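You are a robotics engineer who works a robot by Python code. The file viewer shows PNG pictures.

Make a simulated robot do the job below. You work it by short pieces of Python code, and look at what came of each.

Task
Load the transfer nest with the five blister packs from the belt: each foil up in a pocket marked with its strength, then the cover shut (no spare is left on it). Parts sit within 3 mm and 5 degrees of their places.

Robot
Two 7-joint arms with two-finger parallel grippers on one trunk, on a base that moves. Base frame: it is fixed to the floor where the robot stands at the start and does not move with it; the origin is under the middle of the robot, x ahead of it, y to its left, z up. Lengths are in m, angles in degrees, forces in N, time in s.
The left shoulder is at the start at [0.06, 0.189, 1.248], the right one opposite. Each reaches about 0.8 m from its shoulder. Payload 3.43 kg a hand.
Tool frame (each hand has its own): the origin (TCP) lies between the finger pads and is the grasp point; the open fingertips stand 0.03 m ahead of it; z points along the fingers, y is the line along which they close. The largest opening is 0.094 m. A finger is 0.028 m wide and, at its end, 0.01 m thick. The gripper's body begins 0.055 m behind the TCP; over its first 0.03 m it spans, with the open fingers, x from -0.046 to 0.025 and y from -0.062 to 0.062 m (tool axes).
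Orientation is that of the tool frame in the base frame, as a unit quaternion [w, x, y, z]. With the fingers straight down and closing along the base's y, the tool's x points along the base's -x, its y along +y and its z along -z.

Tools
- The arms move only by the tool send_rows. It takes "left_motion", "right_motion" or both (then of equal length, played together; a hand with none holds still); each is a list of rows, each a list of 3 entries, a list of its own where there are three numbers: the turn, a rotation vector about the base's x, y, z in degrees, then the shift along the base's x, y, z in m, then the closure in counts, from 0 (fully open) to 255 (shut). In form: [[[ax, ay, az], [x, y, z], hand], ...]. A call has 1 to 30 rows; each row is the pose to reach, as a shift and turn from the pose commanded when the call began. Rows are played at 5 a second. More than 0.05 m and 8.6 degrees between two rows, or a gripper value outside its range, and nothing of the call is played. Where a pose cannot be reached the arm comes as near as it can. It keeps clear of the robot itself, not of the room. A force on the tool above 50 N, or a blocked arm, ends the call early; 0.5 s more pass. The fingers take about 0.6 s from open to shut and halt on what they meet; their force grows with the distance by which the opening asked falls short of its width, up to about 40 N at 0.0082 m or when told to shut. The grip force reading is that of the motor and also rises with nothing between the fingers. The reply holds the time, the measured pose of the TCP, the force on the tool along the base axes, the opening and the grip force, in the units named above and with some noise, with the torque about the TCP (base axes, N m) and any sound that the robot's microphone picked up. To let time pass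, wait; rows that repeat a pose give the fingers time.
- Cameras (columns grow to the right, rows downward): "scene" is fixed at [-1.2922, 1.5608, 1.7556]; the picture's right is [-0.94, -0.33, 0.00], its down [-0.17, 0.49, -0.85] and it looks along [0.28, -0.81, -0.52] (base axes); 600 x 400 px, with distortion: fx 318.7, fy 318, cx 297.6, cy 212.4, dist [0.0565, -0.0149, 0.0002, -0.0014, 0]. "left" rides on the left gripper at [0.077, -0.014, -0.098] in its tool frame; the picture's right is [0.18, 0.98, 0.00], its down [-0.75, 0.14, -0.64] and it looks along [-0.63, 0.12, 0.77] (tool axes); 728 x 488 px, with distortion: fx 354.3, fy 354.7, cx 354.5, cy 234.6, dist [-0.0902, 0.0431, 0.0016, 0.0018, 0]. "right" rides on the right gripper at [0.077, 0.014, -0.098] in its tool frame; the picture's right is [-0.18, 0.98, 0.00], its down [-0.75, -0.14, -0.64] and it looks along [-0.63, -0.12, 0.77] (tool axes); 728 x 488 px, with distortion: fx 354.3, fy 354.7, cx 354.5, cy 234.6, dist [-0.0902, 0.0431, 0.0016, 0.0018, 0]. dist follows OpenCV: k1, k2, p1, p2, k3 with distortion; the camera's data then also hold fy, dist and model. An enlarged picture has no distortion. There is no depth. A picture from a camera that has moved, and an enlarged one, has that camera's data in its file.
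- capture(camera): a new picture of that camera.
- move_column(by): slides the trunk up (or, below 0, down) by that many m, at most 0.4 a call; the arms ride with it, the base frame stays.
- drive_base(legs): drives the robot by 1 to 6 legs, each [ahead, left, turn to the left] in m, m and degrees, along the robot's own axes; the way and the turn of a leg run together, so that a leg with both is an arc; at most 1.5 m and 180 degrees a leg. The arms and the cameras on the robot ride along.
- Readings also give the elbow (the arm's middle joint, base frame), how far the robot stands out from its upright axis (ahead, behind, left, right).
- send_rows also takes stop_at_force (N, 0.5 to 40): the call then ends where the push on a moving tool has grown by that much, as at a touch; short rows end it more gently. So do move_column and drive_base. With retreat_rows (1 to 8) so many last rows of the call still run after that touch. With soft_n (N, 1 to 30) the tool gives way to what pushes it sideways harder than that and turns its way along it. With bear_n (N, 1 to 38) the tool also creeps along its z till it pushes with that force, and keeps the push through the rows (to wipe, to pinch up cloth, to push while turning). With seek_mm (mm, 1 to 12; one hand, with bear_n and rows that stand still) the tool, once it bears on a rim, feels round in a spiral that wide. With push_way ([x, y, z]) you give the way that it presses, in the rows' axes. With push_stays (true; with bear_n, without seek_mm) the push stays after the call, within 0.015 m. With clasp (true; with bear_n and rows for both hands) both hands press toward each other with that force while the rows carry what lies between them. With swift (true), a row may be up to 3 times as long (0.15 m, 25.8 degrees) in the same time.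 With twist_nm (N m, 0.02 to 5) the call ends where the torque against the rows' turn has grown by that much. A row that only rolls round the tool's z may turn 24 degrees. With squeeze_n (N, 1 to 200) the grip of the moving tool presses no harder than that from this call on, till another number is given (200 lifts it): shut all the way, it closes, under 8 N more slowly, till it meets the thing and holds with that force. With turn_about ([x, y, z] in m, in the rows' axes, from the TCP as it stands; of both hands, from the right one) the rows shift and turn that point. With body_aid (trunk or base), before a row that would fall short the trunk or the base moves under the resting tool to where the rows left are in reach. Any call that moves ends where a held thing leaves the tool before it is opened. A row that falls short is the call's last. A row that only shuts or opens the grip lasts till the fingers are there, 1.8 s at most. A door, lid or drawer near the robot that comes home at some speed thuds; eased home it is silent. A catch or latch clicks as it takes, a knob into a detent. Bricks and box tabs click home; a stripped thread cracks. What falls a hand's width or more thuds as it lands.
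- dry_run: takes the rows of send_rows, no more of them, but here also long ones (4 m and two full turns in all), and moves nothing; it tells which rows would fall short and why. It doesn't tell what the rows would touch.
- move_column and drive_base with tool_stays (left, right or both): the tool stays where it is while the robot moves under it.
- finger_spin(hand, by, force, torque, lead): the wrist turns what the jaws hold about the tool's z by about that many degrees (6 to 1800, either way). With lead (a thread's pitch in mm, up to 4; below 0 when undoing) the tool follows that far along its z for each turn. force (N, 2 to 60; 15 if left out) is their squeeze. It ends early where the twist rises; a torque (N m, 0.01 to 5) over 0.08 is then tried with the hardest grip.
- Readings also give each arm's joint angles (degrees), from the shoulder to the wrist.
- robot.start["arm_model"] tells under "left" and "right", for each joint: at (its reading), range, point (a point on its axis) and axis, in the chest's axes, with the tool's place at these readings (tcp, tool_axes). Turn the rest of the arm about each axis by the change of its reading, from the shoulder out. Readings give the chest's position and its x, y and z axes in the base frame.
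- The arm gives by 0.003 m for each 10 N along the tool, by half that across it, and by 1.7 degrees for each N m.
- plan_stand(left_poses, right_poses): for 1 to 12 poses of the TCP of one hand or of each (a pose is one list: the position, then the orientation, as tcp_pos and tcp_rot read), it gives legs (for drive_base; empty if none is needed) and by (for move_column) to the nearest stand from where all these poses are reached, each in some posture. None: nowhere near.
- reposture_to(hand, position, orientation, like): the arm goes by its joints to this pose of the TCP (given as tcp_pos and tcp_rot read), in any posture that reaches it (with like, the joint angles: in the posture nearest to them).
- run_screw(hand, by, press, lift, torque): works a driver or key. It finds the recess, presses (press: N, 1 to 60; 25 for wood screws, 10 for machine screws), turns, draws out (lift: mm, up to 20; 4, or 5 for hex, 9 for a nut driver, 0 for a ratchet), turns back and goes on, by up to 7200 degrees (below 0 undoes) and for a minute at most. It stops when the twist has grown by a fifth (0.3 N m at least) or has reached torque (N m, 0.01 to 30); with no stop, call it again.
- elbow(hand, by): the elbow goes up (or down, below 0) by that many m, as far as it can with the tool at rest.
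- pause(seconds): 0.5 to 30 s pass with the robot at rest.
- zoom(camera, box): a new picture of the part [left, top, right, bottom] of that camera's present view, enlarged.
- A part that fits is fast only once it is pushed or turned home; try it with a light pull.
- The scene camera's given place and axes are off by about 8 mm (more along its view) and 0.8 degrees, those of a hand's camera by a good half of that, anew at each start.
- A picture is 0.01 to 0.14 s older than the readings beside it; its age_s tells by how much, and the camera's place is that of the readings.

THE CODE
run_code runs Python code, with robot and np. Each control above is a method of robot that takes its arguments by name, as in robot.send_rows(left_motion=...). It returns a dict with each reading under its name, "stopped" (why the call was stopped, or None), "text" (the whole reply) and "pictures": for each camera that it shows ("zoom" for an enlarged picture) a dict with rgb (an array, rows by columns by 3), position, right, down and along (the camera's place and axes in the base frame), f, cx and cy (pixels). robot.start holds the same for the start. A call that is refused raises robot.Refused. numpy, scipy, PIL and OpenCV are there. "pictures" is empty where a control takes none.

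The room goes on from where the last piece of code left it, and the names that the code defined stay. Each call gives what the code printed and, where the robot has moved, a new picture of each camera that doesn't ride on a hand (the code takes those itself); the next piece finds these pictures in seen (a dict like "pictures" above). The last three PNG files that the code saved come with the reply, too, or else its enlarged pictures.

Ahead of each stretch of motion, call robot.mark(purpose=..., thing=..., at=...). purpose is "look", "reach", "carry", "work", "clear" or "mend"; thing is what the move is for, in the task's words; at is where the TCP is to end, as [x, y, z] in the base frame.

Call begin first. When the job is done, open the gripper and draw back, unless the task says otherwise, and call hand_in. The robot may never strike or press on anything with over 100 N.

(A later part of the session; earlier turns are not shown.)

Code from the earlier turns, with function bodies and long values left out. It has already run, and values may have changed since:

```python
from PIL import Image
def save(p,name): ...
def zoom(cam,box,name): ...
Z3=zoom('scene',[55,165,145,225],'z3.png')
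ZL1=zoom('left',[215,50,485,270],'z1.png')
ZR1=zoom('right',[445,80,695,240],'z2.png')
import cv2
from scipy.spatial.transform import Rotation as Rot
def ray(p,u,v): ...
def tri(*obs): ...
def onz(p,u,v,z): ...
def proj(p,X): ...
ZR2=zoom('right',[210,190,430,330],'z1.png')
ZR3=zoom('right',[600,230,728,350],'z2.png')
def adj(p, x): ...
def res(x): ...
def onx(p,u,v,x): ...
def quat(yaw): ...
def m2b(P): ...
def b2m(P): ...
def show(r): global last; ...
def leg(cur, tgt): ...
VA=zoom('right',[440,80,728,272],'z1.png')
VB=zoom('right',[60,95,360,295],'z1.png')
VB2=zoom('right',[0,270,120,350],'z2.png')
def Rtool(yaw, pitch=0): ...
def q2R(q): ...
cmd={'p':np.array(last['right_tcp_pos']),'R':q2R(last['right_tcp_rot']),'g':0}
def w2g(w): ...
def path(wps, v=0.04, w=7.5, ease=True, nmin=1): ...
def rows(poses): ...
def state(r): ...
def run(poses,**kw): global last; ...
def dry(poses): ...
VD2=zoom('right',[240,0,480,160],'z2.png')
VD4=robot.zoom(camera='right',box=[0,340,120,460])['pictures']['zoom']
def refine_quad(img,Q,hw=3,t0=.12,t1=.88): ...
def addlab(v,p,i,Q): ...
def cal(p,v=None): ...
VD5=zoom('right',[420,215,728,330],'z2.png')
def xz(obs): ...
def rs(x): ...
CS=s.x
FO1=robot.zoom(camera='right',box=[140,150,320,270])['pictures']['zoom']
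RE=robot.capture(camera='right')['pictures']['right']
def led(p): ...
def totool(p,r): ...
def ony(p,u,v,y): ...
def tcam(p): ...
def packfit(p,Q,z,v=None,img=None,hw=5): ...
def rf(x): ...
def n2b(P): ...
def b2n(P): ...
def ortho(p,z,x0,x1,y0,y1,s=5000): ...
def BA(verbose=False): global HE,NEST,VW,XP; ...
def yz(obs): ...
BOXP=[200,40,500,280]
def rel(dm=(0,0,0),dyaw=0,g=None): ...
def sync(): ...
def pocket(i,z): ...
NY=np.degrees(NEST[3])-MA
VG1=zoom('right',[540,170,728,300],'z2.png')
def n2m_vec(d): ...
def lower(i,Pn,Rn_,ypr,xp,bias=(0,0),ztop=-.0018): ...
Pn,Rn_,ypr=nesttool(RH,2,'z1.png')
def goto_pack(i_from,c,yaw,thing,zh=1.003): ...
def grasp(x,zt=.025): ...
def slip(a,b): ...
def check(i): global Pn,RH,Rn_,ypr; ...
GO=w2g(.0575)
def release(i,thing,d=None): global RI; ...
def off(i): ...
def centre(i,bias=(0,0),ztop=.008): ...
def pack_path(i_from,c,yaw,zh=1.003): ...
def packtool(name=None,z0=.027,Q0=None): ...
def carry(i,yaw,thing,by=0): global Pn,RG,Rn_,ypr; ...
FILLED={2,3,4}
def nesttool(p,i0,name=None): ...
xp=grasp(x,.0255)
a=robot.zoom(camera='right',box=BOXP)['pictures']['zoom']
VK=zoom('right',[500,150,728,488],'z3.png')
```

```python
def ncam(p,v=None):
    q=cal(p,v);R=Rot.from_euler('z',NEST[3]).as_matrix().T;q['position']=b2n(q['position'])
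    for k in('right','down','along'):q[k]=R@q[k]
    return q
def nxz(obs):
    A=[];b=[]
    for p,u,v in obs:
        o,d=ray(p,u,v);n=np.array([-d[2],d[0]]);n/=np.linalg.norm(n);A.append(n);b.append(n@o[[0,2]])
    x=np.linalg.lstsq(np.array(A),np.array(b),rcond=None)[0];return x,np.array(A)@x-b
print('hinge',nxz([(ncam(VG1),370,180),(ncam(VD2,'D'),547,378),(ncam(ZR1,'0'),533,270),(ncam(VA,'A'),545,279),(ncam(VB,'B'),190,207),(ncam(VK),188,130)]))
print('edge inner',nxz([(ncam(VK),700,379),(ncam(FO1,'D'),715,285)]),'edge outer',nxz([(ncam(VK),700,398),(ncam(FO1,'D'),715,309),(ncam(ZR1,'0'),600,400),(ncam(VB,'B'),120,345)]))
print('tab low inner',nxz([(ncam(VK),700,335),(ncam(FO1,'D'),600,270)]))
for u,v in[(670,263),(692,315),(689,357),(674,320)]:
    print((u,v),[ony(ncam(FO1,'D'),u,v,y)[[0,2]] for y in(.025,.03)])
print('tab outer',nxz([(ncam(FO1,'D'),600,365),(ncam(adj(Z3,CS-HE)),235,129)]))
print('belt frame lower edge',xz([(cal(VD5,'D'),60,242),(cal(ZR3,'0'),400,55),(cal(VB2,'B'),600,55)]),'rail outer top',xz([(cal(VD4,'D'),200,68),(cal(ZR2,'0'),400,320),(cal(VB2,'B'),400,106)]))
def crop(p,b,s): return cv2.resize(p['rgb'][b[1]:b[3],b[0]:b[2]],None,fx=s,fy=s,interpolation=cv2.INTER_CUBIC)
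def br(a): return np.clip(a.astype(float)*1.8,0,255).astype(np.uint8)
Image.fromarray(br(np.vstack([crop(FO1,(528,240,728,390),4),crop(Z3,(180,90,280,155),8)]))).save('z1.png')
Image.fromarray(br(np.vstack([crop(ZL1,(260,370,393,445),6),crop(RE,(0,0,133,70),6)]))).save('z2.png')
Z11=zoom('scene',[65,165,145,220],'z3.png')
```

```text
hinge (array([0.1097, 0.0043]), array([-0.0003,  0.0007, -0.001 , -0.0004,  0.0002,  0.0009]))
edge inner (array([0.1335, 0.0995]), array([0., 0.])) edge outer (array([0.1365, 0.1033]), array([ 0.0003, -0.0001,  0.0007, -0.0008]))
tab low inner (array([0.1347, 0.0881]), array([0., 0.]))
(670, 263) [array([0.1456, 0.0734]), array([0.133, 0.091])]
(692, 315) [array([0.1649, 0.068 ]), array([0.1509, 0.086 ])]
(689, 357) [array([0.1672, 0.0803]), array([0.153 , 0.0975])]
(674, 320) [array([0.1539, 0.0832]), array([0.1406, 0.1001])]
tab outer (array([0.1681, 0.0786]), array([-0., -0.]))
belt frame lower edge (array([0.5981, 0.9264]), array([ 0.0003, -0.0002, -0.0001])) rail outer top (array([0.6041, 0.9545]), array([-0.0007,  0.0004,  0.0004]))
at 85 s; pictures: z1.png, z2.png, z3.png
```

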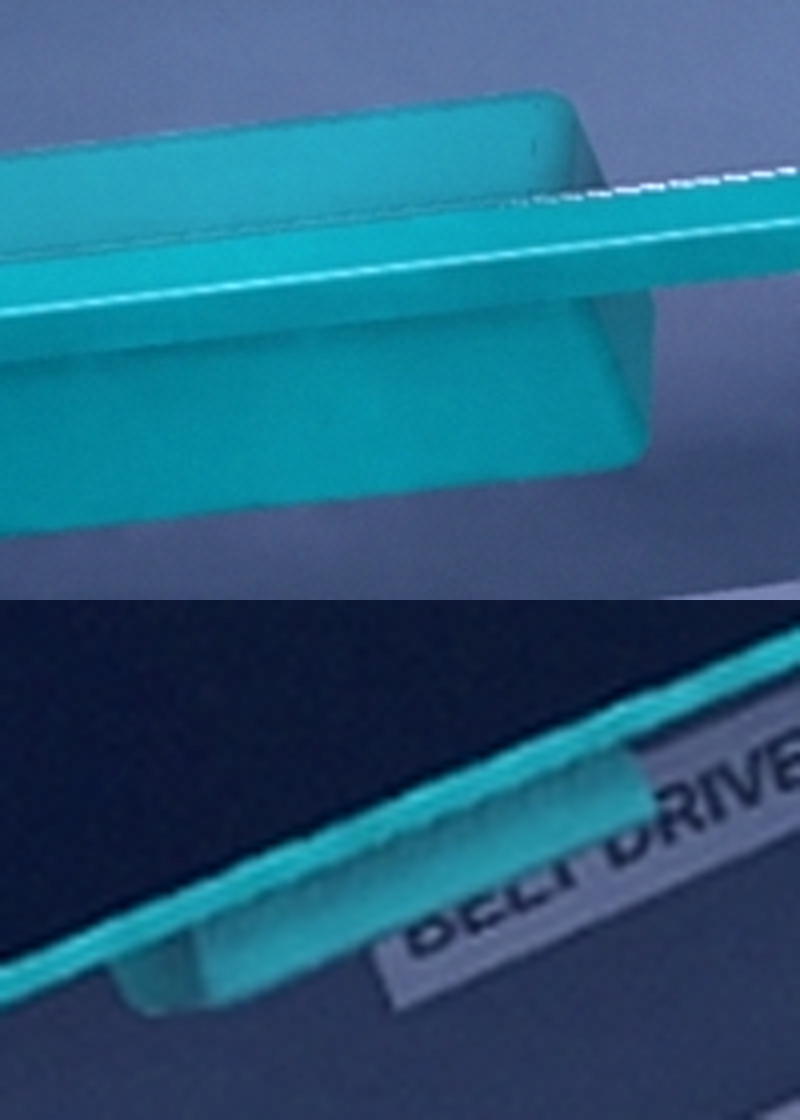

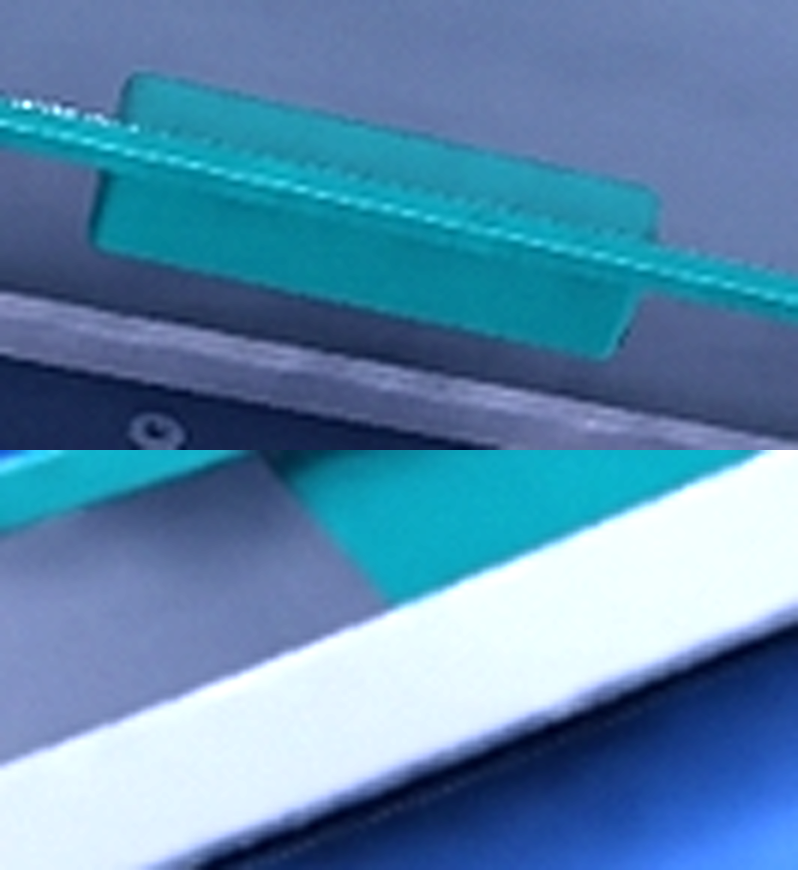

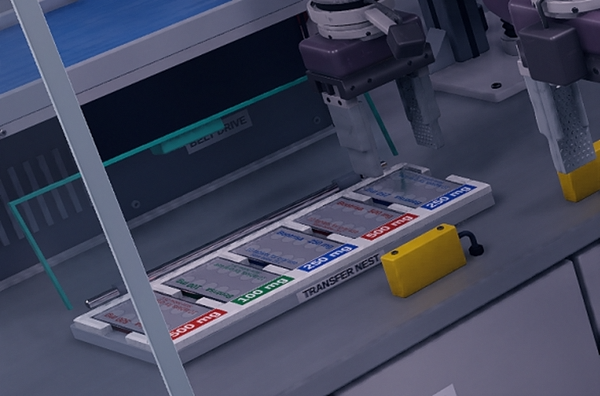

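```python
def nm(x,y,z): return b2m(n2b([x,y,z]))
def nsv(phi): a=np.radians(phi);return np.array([np.cos(a),np.sin(a)]),np.array([np.sin(a),-np.cos(a)])
REF=np.array([.1375,.105]);PHI=35;n_,s_=nsv(PHI);GT=w2g(.076)
pre=REF+.015*n_+(-.008-.03)*s_;grip=REF+.014*n_+(.021-.03)*s_
sync()
wp=[(nm(.058,-.10,.105),Rtool(NY,-10),GO),(nm(.095,-.02,.152),Rtool(NY,-30),GT),(nm(pre[0],0,pre[1]),Rtool(NY,-PHI),GT)]
ps=path(wp,v=.025,w=5);print(pre,grip)
HG=np.array([.109,.004]);PV=REF+.004*n_+.015*s_
def arc(PV,HG,pn,ps_,angs,phi1=5,tot=105):
    out=[]
    for a in angs:
        t=np.radians(a);d=PV-HG;P=HG+np.array([d[0]*np.cos(t)-d[1]*np.sin(t),d[0]*np.sin(t)+d[1]*np.cos(t)])
        f=np.clip((a-15)/(tot-25),0,1);phi=PHI+(phi1-PHI)*f;n,s=nsv(phi);out.append((P-pn*n-ps_*s,phi))
    return out
A_=arc(PV,HG,-.010,.024,np.linspace(0,105,15));print([(p.round(3).tolist(),round(float(f))) for p,f in A_])
dry(ps+[(m2b(nm(p[0],0,p[1])),Rtool(NY,-f),GT) for p,f in A_])
```

```text
[0.128  0.1447] [0.1438 0.1204]
[([0.144, 0.12], 35), ([0.132, 0.125], 35), ([0.119, 0.128], 35), ([0.107, 0.129], 32), ([0.095, 0.129], 29), ([0.084, 0.127], 27), ([0.073, 0.123], 24), ([0.062, 0.117], 21), ([0.052, 0.11], 18), ([0.044, 0.102], 15), ([0.036, 0.092], 12), ([0.03, 0.081], 10), ([0.025, 0.069], 7), ([0.021, 0.057], 5), ([0.019, 0.044], 5)]
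23 every row is in reach
at 85 s; pictures: scene
```

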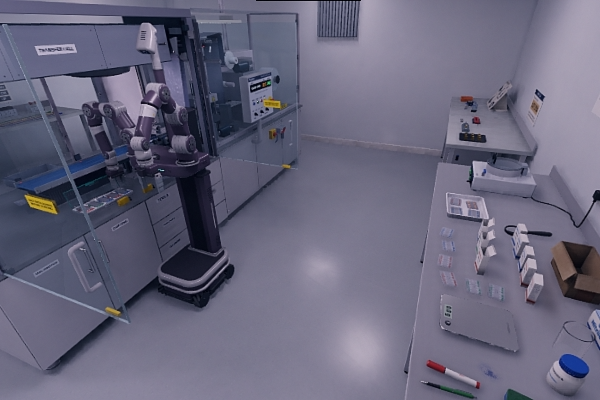

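```python
robot.mark(purpose='reach',thing="cover's tab",at=list(n2b([grip[0],0,grip[1]])))
r=run(ps);print(b2n(r['right_tcp_pos']))
RL=robot.capture(camera='right')['pictures']['right'];save(RL,'right.png')
VL=zoom('right',[200,60,500,260],'z1.png')
c=ncam(VL);o=VL['rgb'].copy()
for y in(-.03,.03):
    Q=proj(c,np.array([[x_,y,z_] for x_,z_ in[(.133,.091),(.136,.102),(.153,.0975),(.151,.086)]]));cv2.polylines(o,[np.round(Q*16).astype(np.int32)],True,(255,255,0),1,cv2.LINE_AA,4)
Q=proj(c,np.array([[.1365,-.05,.1033],[.1365,.05,.1033]]));cv2.polylines(o,[np.round(Q*16).astype(np.int32)],False,(255,0,0),1,cv2.LINE_AA,4)
Image.fromarray(o).save('z2.png')
```

```text
stop None t 87.5 M [0.5688 0.2876 0.9181] ypr [ -1.6  -34.95  -0.16] err mm [-2.4  1.6 -1. ]
   F [-0.8, 0.3, 0.3] T [-0.03, 0.01, 0.0] w 0.0752 gf 0.0 q [51.0, 20.5, 47.1, 113.0, 39.9, -35.5, 0.5] elbow [0.4261 0.273  1.356 ] chest 1.1805
    ["right joints allow a turn about the tool's z of: [210.0, -180.0]"]
[0.1255 0.0015 0.1437]
at 88 s; pictures: scene, right.png, z1.png, z2.png
```

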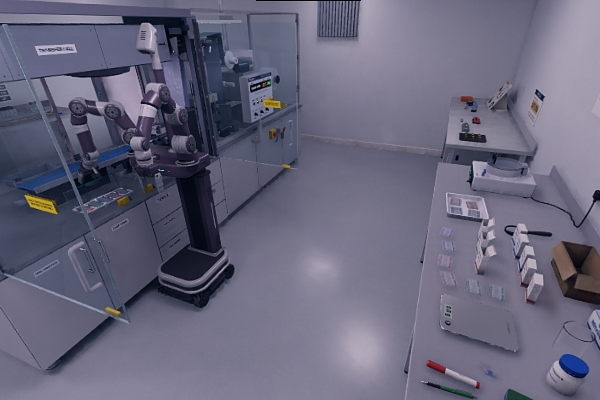

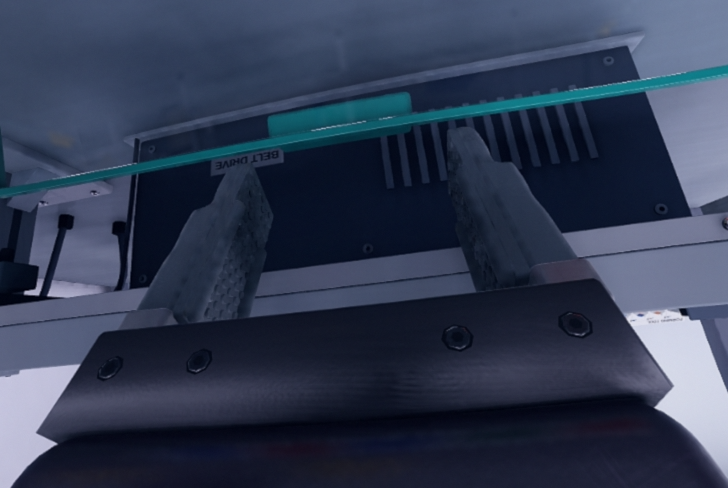

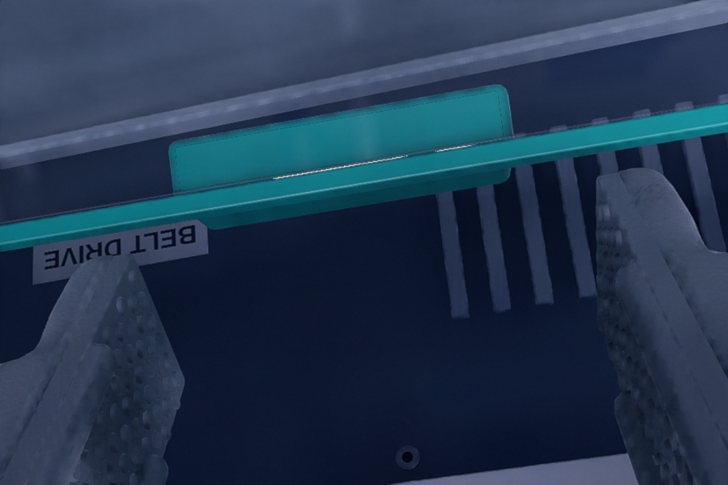

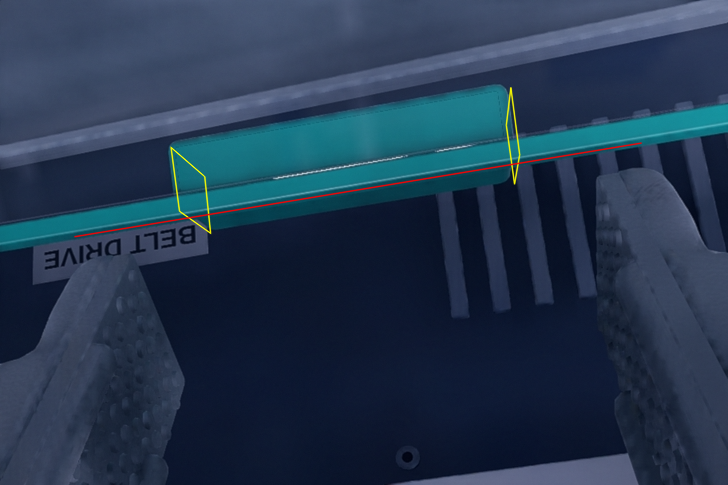

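```python
def tcp_from_cam(p):
    c=tcam(p);cb=ncam(p);R=np.array([cb['right'],cb['down'],cb['along']]).T@np.array([c['right'],c['down'],c['along']]);return cb['position']-R@c['position']
t0=tcp_from_cam(RL);print(t0)
cur_=t0+[0,.0005,0];cmd['p']=n2b(cur_)
g1=REF+.015*n_+(-.002-.03)*s_;g2=REF+.0145*n_+(.021-.03)*s_
ps=[(n2b([p[0],0,p[1]]),cmd['R'],GT) for p in [g1+(g2-g1)*f for f in(0,.25,.5,.75,.92,1)]]
r=run(ps,stop_at_force=4);print(b2n(r['right_tcp_pos']),g2)
RM=robot.capture(camera='right')['pictures']['right'];save(RM,'right.png');print(tcp_from_cam(RM))
VM=zoom('right',[200,80,500,280],'z1.png');Z12=zoom('scene',[65,155,145,210],'z2.png')
```

```text
[0.1237 0.0023 0.144 ]
stop None t 89.9 M [0.5912 0.2845 0.8942] ypr [ -1.6  -34.95  -0.16] err mm [ 3.7 -1.  -0.9]
   F [0.5, 0.1, 0.3] T [-0.02, 0.01, 0.0] w 0.0752 gf 0.1 q [54.8, 25.8, 48.0, 107.0, 35.9, -35.7, 0.7] elbow [0.443  0.2679 1.3318] chest 1.18
    ["right joints allow a turn about the tool's z of: [200.0, -180.0]"]
[ 0.148  -0.0009  0.1198] [0.1442 0.1207]
[ 0.1474 -0.0011  0.1195]
at 90 s; pictures: scene, right.png, z1.png, z2.png
```

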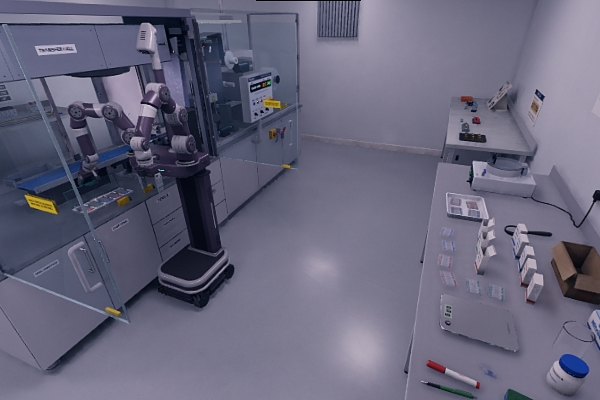

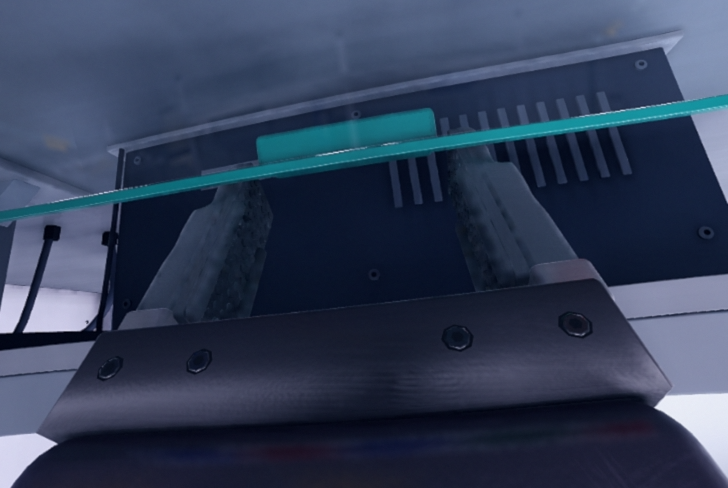

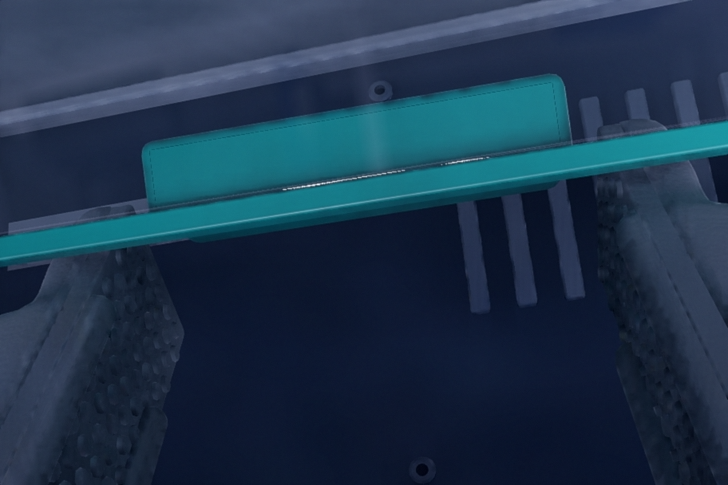

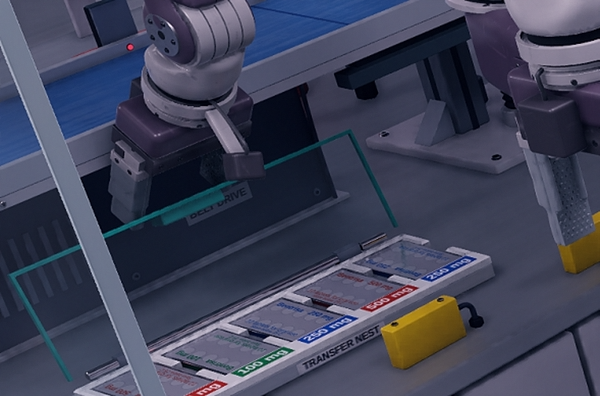

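```python
d=n2m_vec([-.0022*n_[0],.0006,-.0022*n_[1]])
r=run([rel(d),rel(d,g=255)],squeeze_n=11);print(b2n(r['right_tcp_pos']))
RM=robot.capture(camera='right')['pictures']['right'];t1=tcp_from_cam(RM);print(t1,'n,s of near tip corner',(t1[[0,2]]-REF)@n_-.014,(t1[[0,2]]-REF)@s_+.03)
VM=zoom('right',[200,80,500,280],'z1.png');Z12=zoom('scene',[65,155,145,210],'z2.png')
```

```text
stop None t 91.5 M [0.587  0.2847 0.8945] ypr [ -1.72 -34.94   0.24] err mm [ 1.3 -1.4  0.7]
   F [-1.7, 4.1, -0.1] T [0.0, 0.01, -0.04] w 0.0597 gf 11.9 q [54.6, 25.7, 48.5, 107.0, 35.3, -36.1, 1.7] elbow [0.4464 0.269  1.3335] chest 1.1793
    ["right joints allow a turn about the tool's z of: [200.0, -180.0]"]
[ 0.1437 -0.0008  0.1201]
[0.1446 0.0004 0.119 ] n,s of near tip corner -0.00012336171613118972 0.02258714984445946
at 92 s; pictures: scene, z1.png, z2.png
```

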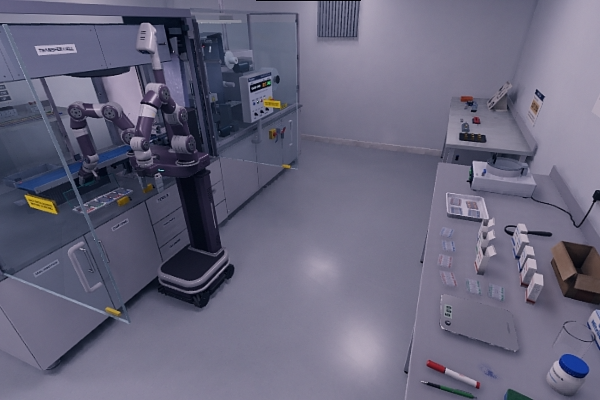

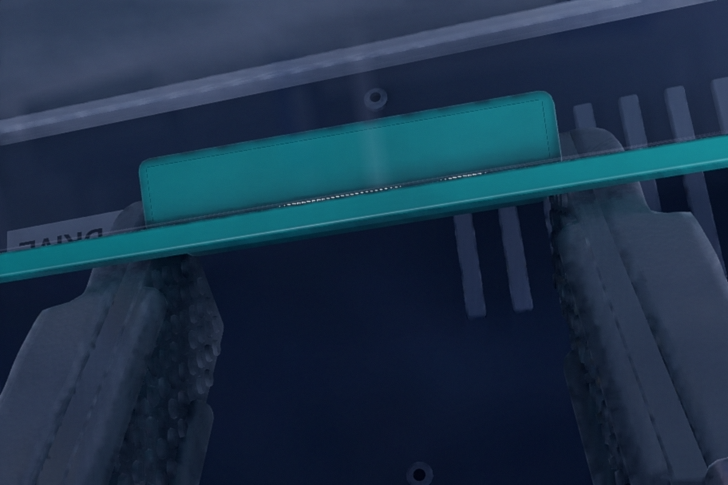

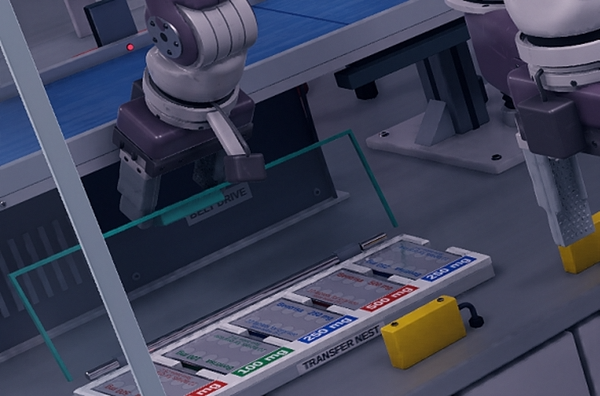

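```python
tc=np.array([.1442,.1196]);pn,ps_=-.010,.023;PV=tc+pn*n_+ps_*s_
cmd['p']=n2b([tc[0]+.0002,-.0007,tc[1]])
def arcpose(a):
    t=np.radians(a);d=PV-HG;d=d*(1-.0012*np.clip((a-15)/35,0,1)/np.linalg.norm(d))
    P=HG+np.array([d[0]*np.cos(t)-d[1]*np.sin(t),d[0]*np.sin(t)+d[1]*np.cos(t)])
    phi=PHI+(8-PHI)*np.clip((a-15)/75,0,1);n,s=nsv(phi);p=P-pn*n-ps_*s
    return (n2b([p[0],0,p[1]]),Rtool(NY,-phi),255)
robot.mark(purpose='work',thing='cover of the transfer nest',at=list(arcpose(105)[0]))
r=run([arcpose(a) for a in[2,6,11,17,23,29,35,41,46,50]]);print(b2n(r['right_tcp_pos']))
RM=robot.capture(camera='right')['pictures']['right'];save(RM,'right.png')
VM=zoom('right',[200,60,500,260],'z1.png');Z12=zoom('scene',[65,160,145,215],'z2.png')
```

```text
stop None t 94.0 M [0.511  0.2858 0.8917] ypr [ -1.38 -22.62   0.02] err mm [ 1.6 -2.   0. ]
   F [-0.1, 0.2, 0.7] T [-0.06, -0.04, 0.15] w 0.0599 gf 11.6 q [48.6, 20.3, 48.9, 115.0, 36.5, -25.8, 6.6] elbow [0.4206 0.2763 1.3529] chest 1.1807
    ["right joints allow a turn about the tool's z of: [220.0, -190.0]"]
[ 0.0678 -0.002   0.1173]
at 94 s; pictures: scene, right.png, z1.png, z2.png
```

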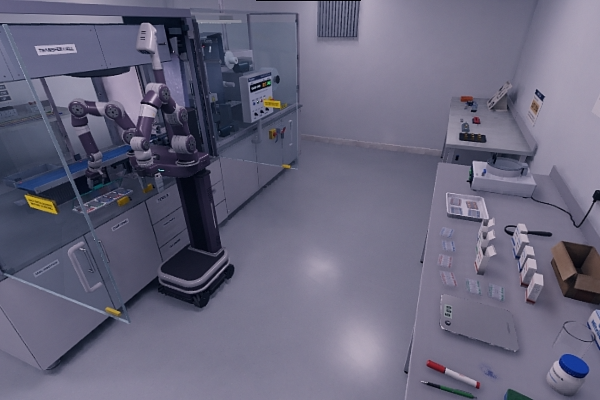

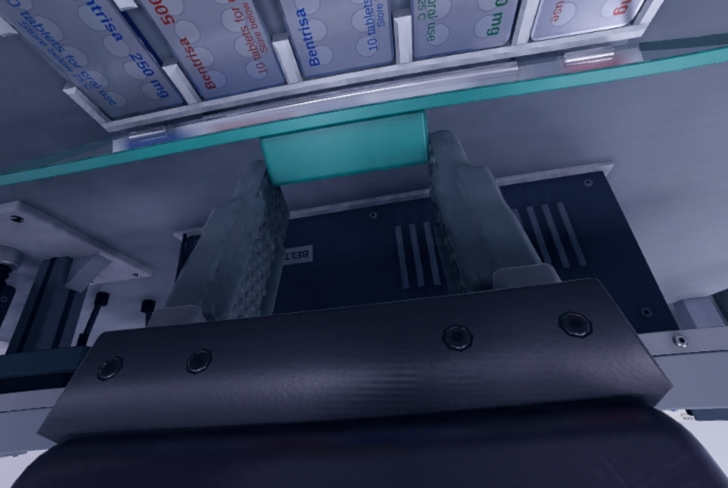

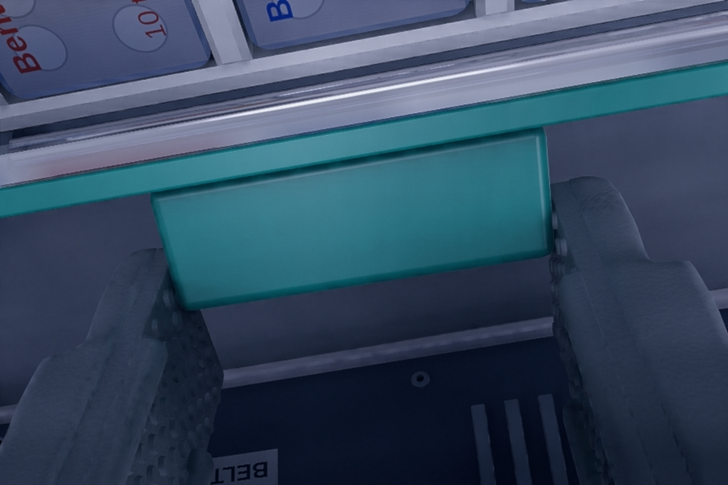

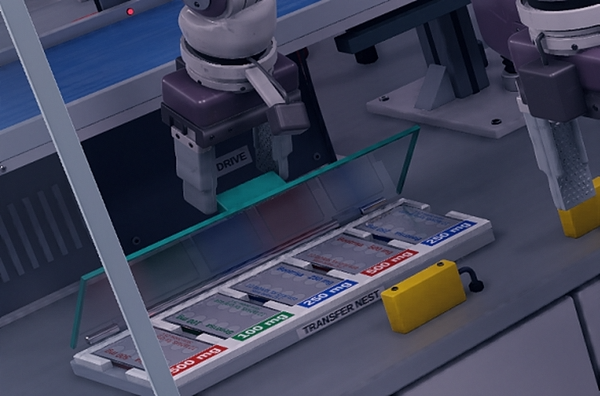

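```python
k=ony(tcam(VM),184,309,-.03);print('tab outer corner in tool',k,'base corner',ony(tcam(VM),151,195,-.03))
if k[0]<.010 and k[2]<.025:
    r=run([arcpose(a) for a in[53,58,64,70,76,82,87,92,96,99]]);print(b2n(r['right_tcp_pos']))
    RM=robot.capture(camera='right')['pictures']['right'];save(RM,'right.png')
    VM=zoom('right',[200,60,500,260],'z1.png');Z12=zoom('scene',[65,165,145,220],'z2.png')
```

```text
tab outer corner in tool [ 0.0064 -0.03    0.0206] base corner [ 0.0245 -0.03    0.0249]
stop None t 96.2 M [0.4646 0.2874 0.8274] ypr [-1.75 -8.38  0.08] err mm [ 0.6 -1.8 -0.3]
   F [-0.2, 3.3, -1.5] T [0.25, 0.0, -0.07] w 0.0599 gf 12.1 q [49.2, 26.6, 57.8, 102.9, 22.4, -14.7, 20.2] elbow [0.4332 0.2876 1.3054] chest 1.1796
    ["right joints allow a turn about the tool's z of: [260.0, -200.0]"]
[ 0.0213 -0.0018  0.053 ]
at 96 s; pictures: scene, right.png, z1.png, z2.png
```

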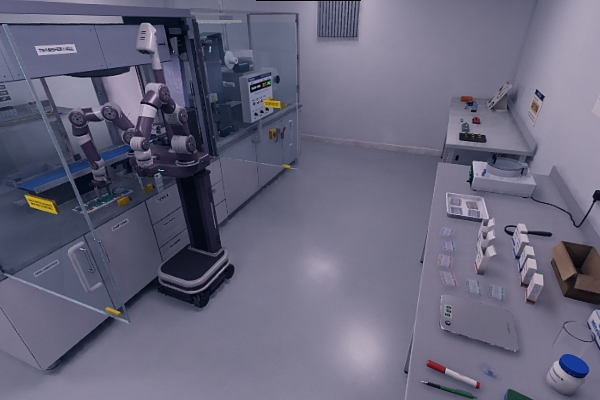

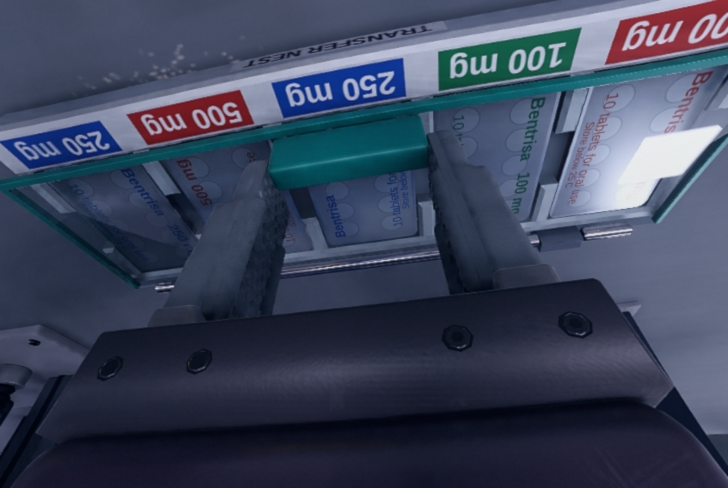

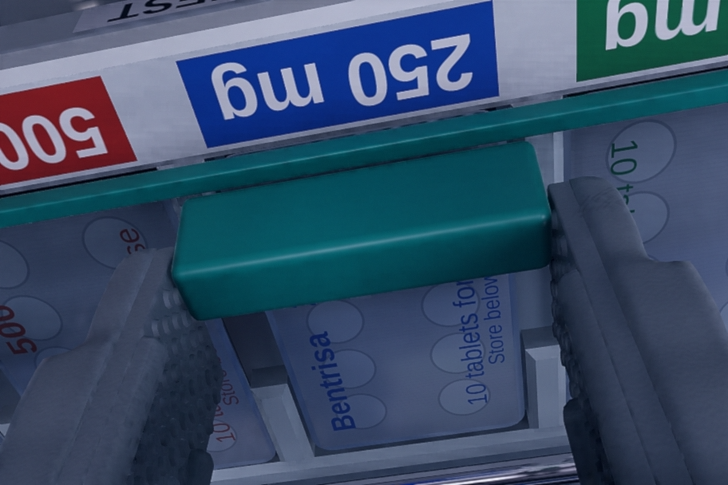

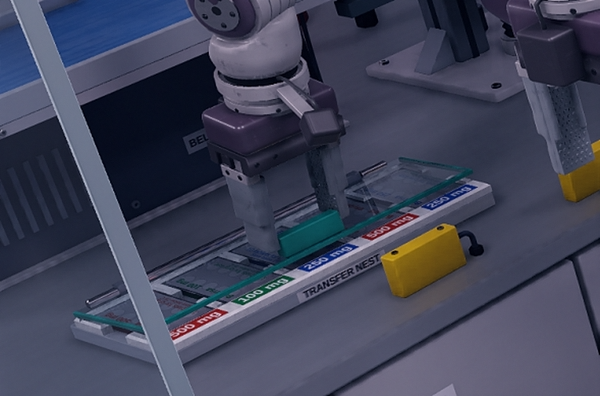

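```python
print('tab top corner now',ony(ncam(VM),172,280,-.03))
r=run([arcpose(a) for a in[100.5,102,103.2,104.2,105,105.8,106.6,107.4,108.2]],stop_at_force=8);print(b2n(r['right_tcp_pos']))
RM=robot.capture(camera='right')['pictures']['right'];save(RM,'right.png')
VM=zoom('right',[200,60,500,260],'z1.png');Z12=zoom('scene',[65,170,140,220],'z2.png')
```

```text
tab top corner now [ 0.012  -0.03    0.0306]
stop stopped in row 6 (right hand): the force on the tool changed by as much as was asked; the commanded pose now lies on the row's line, as far along as the tool got t 97.9 M [0.4632 0.2886 0.8203] ypr [-1.75 -8.04  0.06] err mm [ 2.  -0.7  8.1]
   F [0.6, 2.7, -0.5] T [0.18, -0.05, -0.03] w 0.0597 gf 11.6 q [49.1, 27.7, 58.6, 101.4, 21.5, -14.8, 21.1] elbow [0.434  0.2912 1.2978] chest 1.1804
    ["right joints allow a turn about the tool's z of: [250.0, -200.0]", 'heard: click', "stopped in row 6 (right hand): the force on the tool changed by as much as was asked; the commanded pose now lies on the row's line, as far along as the tool got"]
[ 0.0199 -0.0007  0.0459]
at 98 s; pictures: scene, right.png, z1.png, z2.png
```

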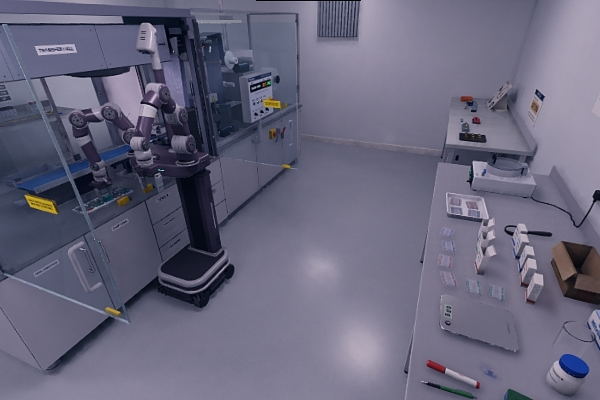

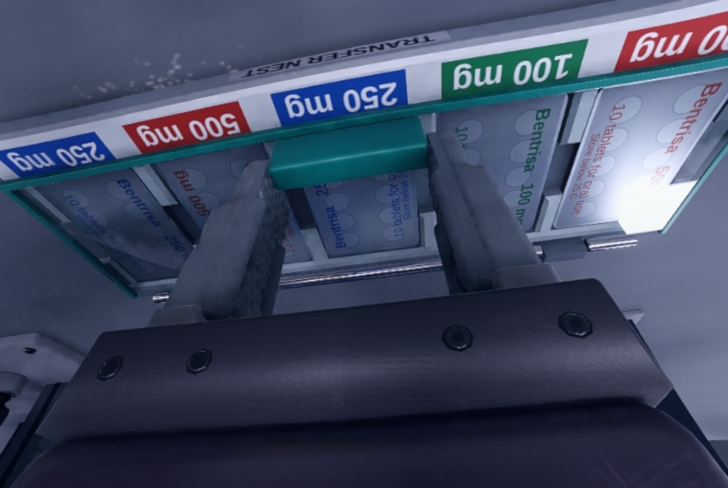

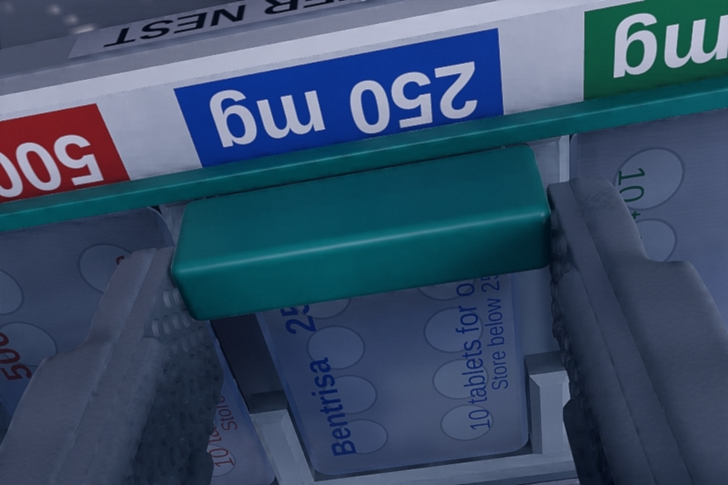

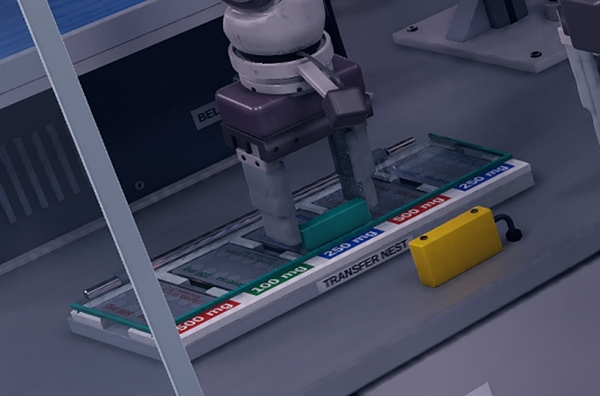

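```python
sync();t=b2n(cmd['p'])
robot.mark(purpose='clear',thing='cover of the transfer nest',at=list(n2b([.01,0,.19])))
ps=[rel(g=GT),rel(g=GT)];g0=cmd['g'];cmd['g']=GT
ps+=path([(nm(t[0],t[1],.08),Rtool(NY,-6),20),(nm(.01,0,.19),Rtool(NY,0),0)],v=.03)
r=run(ps)
RZ=robot.capture(camera='right')['pictures']['right'];save(RZ,'right.png')
Q=proj(ncam(RZ),np.array([[x_,y_,0] for x_ in(-.02,.12) for y_ in(-.175,.175)]));b=[max(0,int(Q[:,0].min())),max(0,int(Q[:,1].min())),min(728,int(Q[:,0].max())),int(Q[:,1].max())];print(b)
m=(b[0]+b[2])//2
VZ1=robot.zoom(camera='right',box=[b[0],b[1],m+30,b[3]])['pictures']['zoom'];VZ2=robot.zoom(camera='right',box=[m-30,b[1],b[2],b[3]])['pictures']['zoom']
nesttool(RZ,2)
o1=ortho(cal(VZ1),-.002,-.025,.125,-.18,.18,4000);o2=ortho(cal(VZ2),-.002,-.025,.125,-.18,.18,4000);o=np.where((o1.sum(2)>0)[...,None],o1,o2).copy()
for i in range(5):
    y=(i-2)*.065;cv2.rectangle(o,(round((y-.027+.18)*4000),round((.0115+.025)*4000)),(round((y+.027+.18)*4000),round((.0975+.025)*4000)),(255,255,0),1)
Image.fromarray(o[::-1,::-1]).save('z1.png');Z13=zoom('scene',[0,125,180,245],'z2.png')
```

```text
stop None t 102.7 M [0.4521 0.289  0.9626] ypr [-1.61 -1.16 -0.17] err mm [-1.2 -0.5 -1.8]
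   F [1.0, -0.1, -0.1] T [-0.03, 0.0, 0.0] w 0.094 gf 0.0 q [51.1, 32.3, -2.4, 147.0, 161.2, -2.4, -121.1] elbow [0.4085 0.2566 1.4349] chest 1.1816
    ["right joints allow a turn about the tool's z of: [0.0, 0.0]"]
[126, 0, 607, 210]
n 165 inl 0.87 corr mm [-0.17  0.06 -0.15] [-0.03] | TCP vs pocket mm [-45.48   0.28 188.11] ypr [ 0.13 -1.19 -0.09]
at 103 s; pictures: scene, right.png, z1.png, z2.png
```

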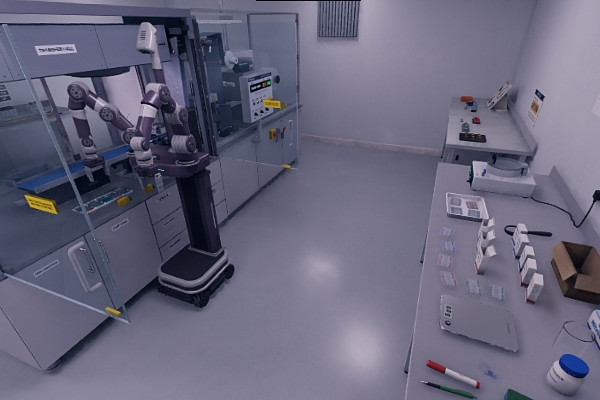

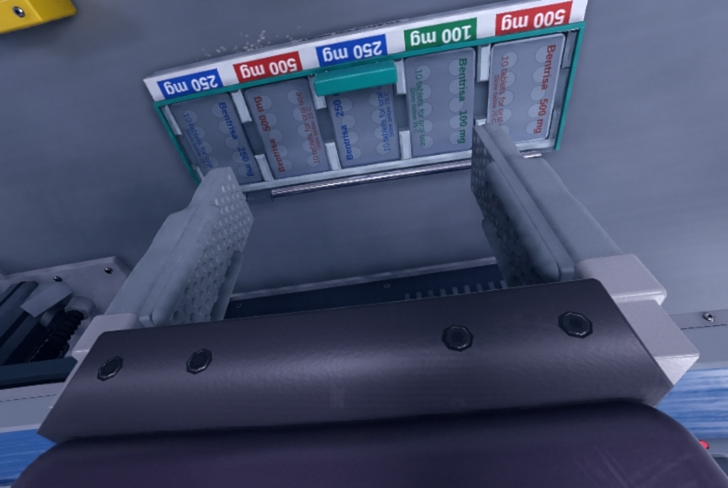

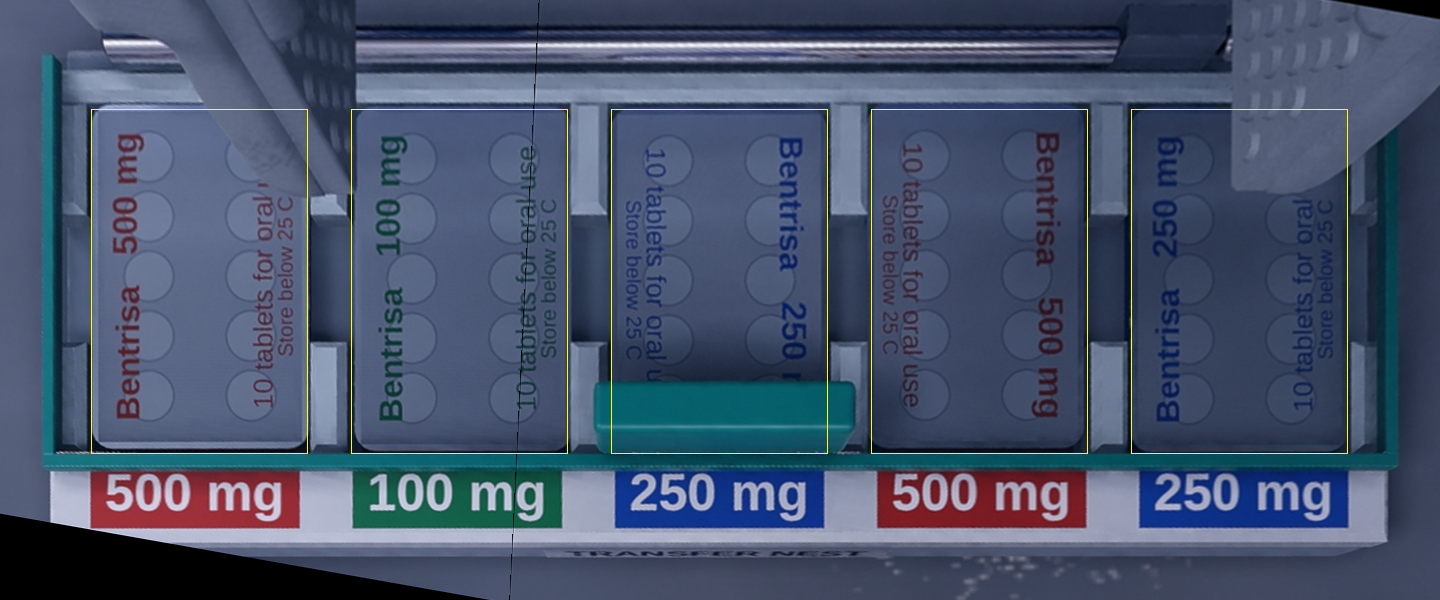

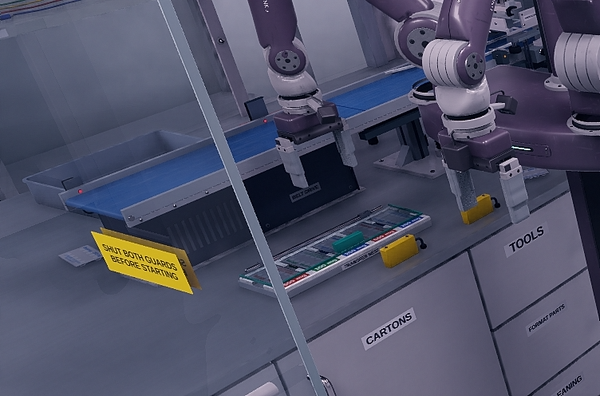

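Request:
hand_in()

```text
Handed in.
```

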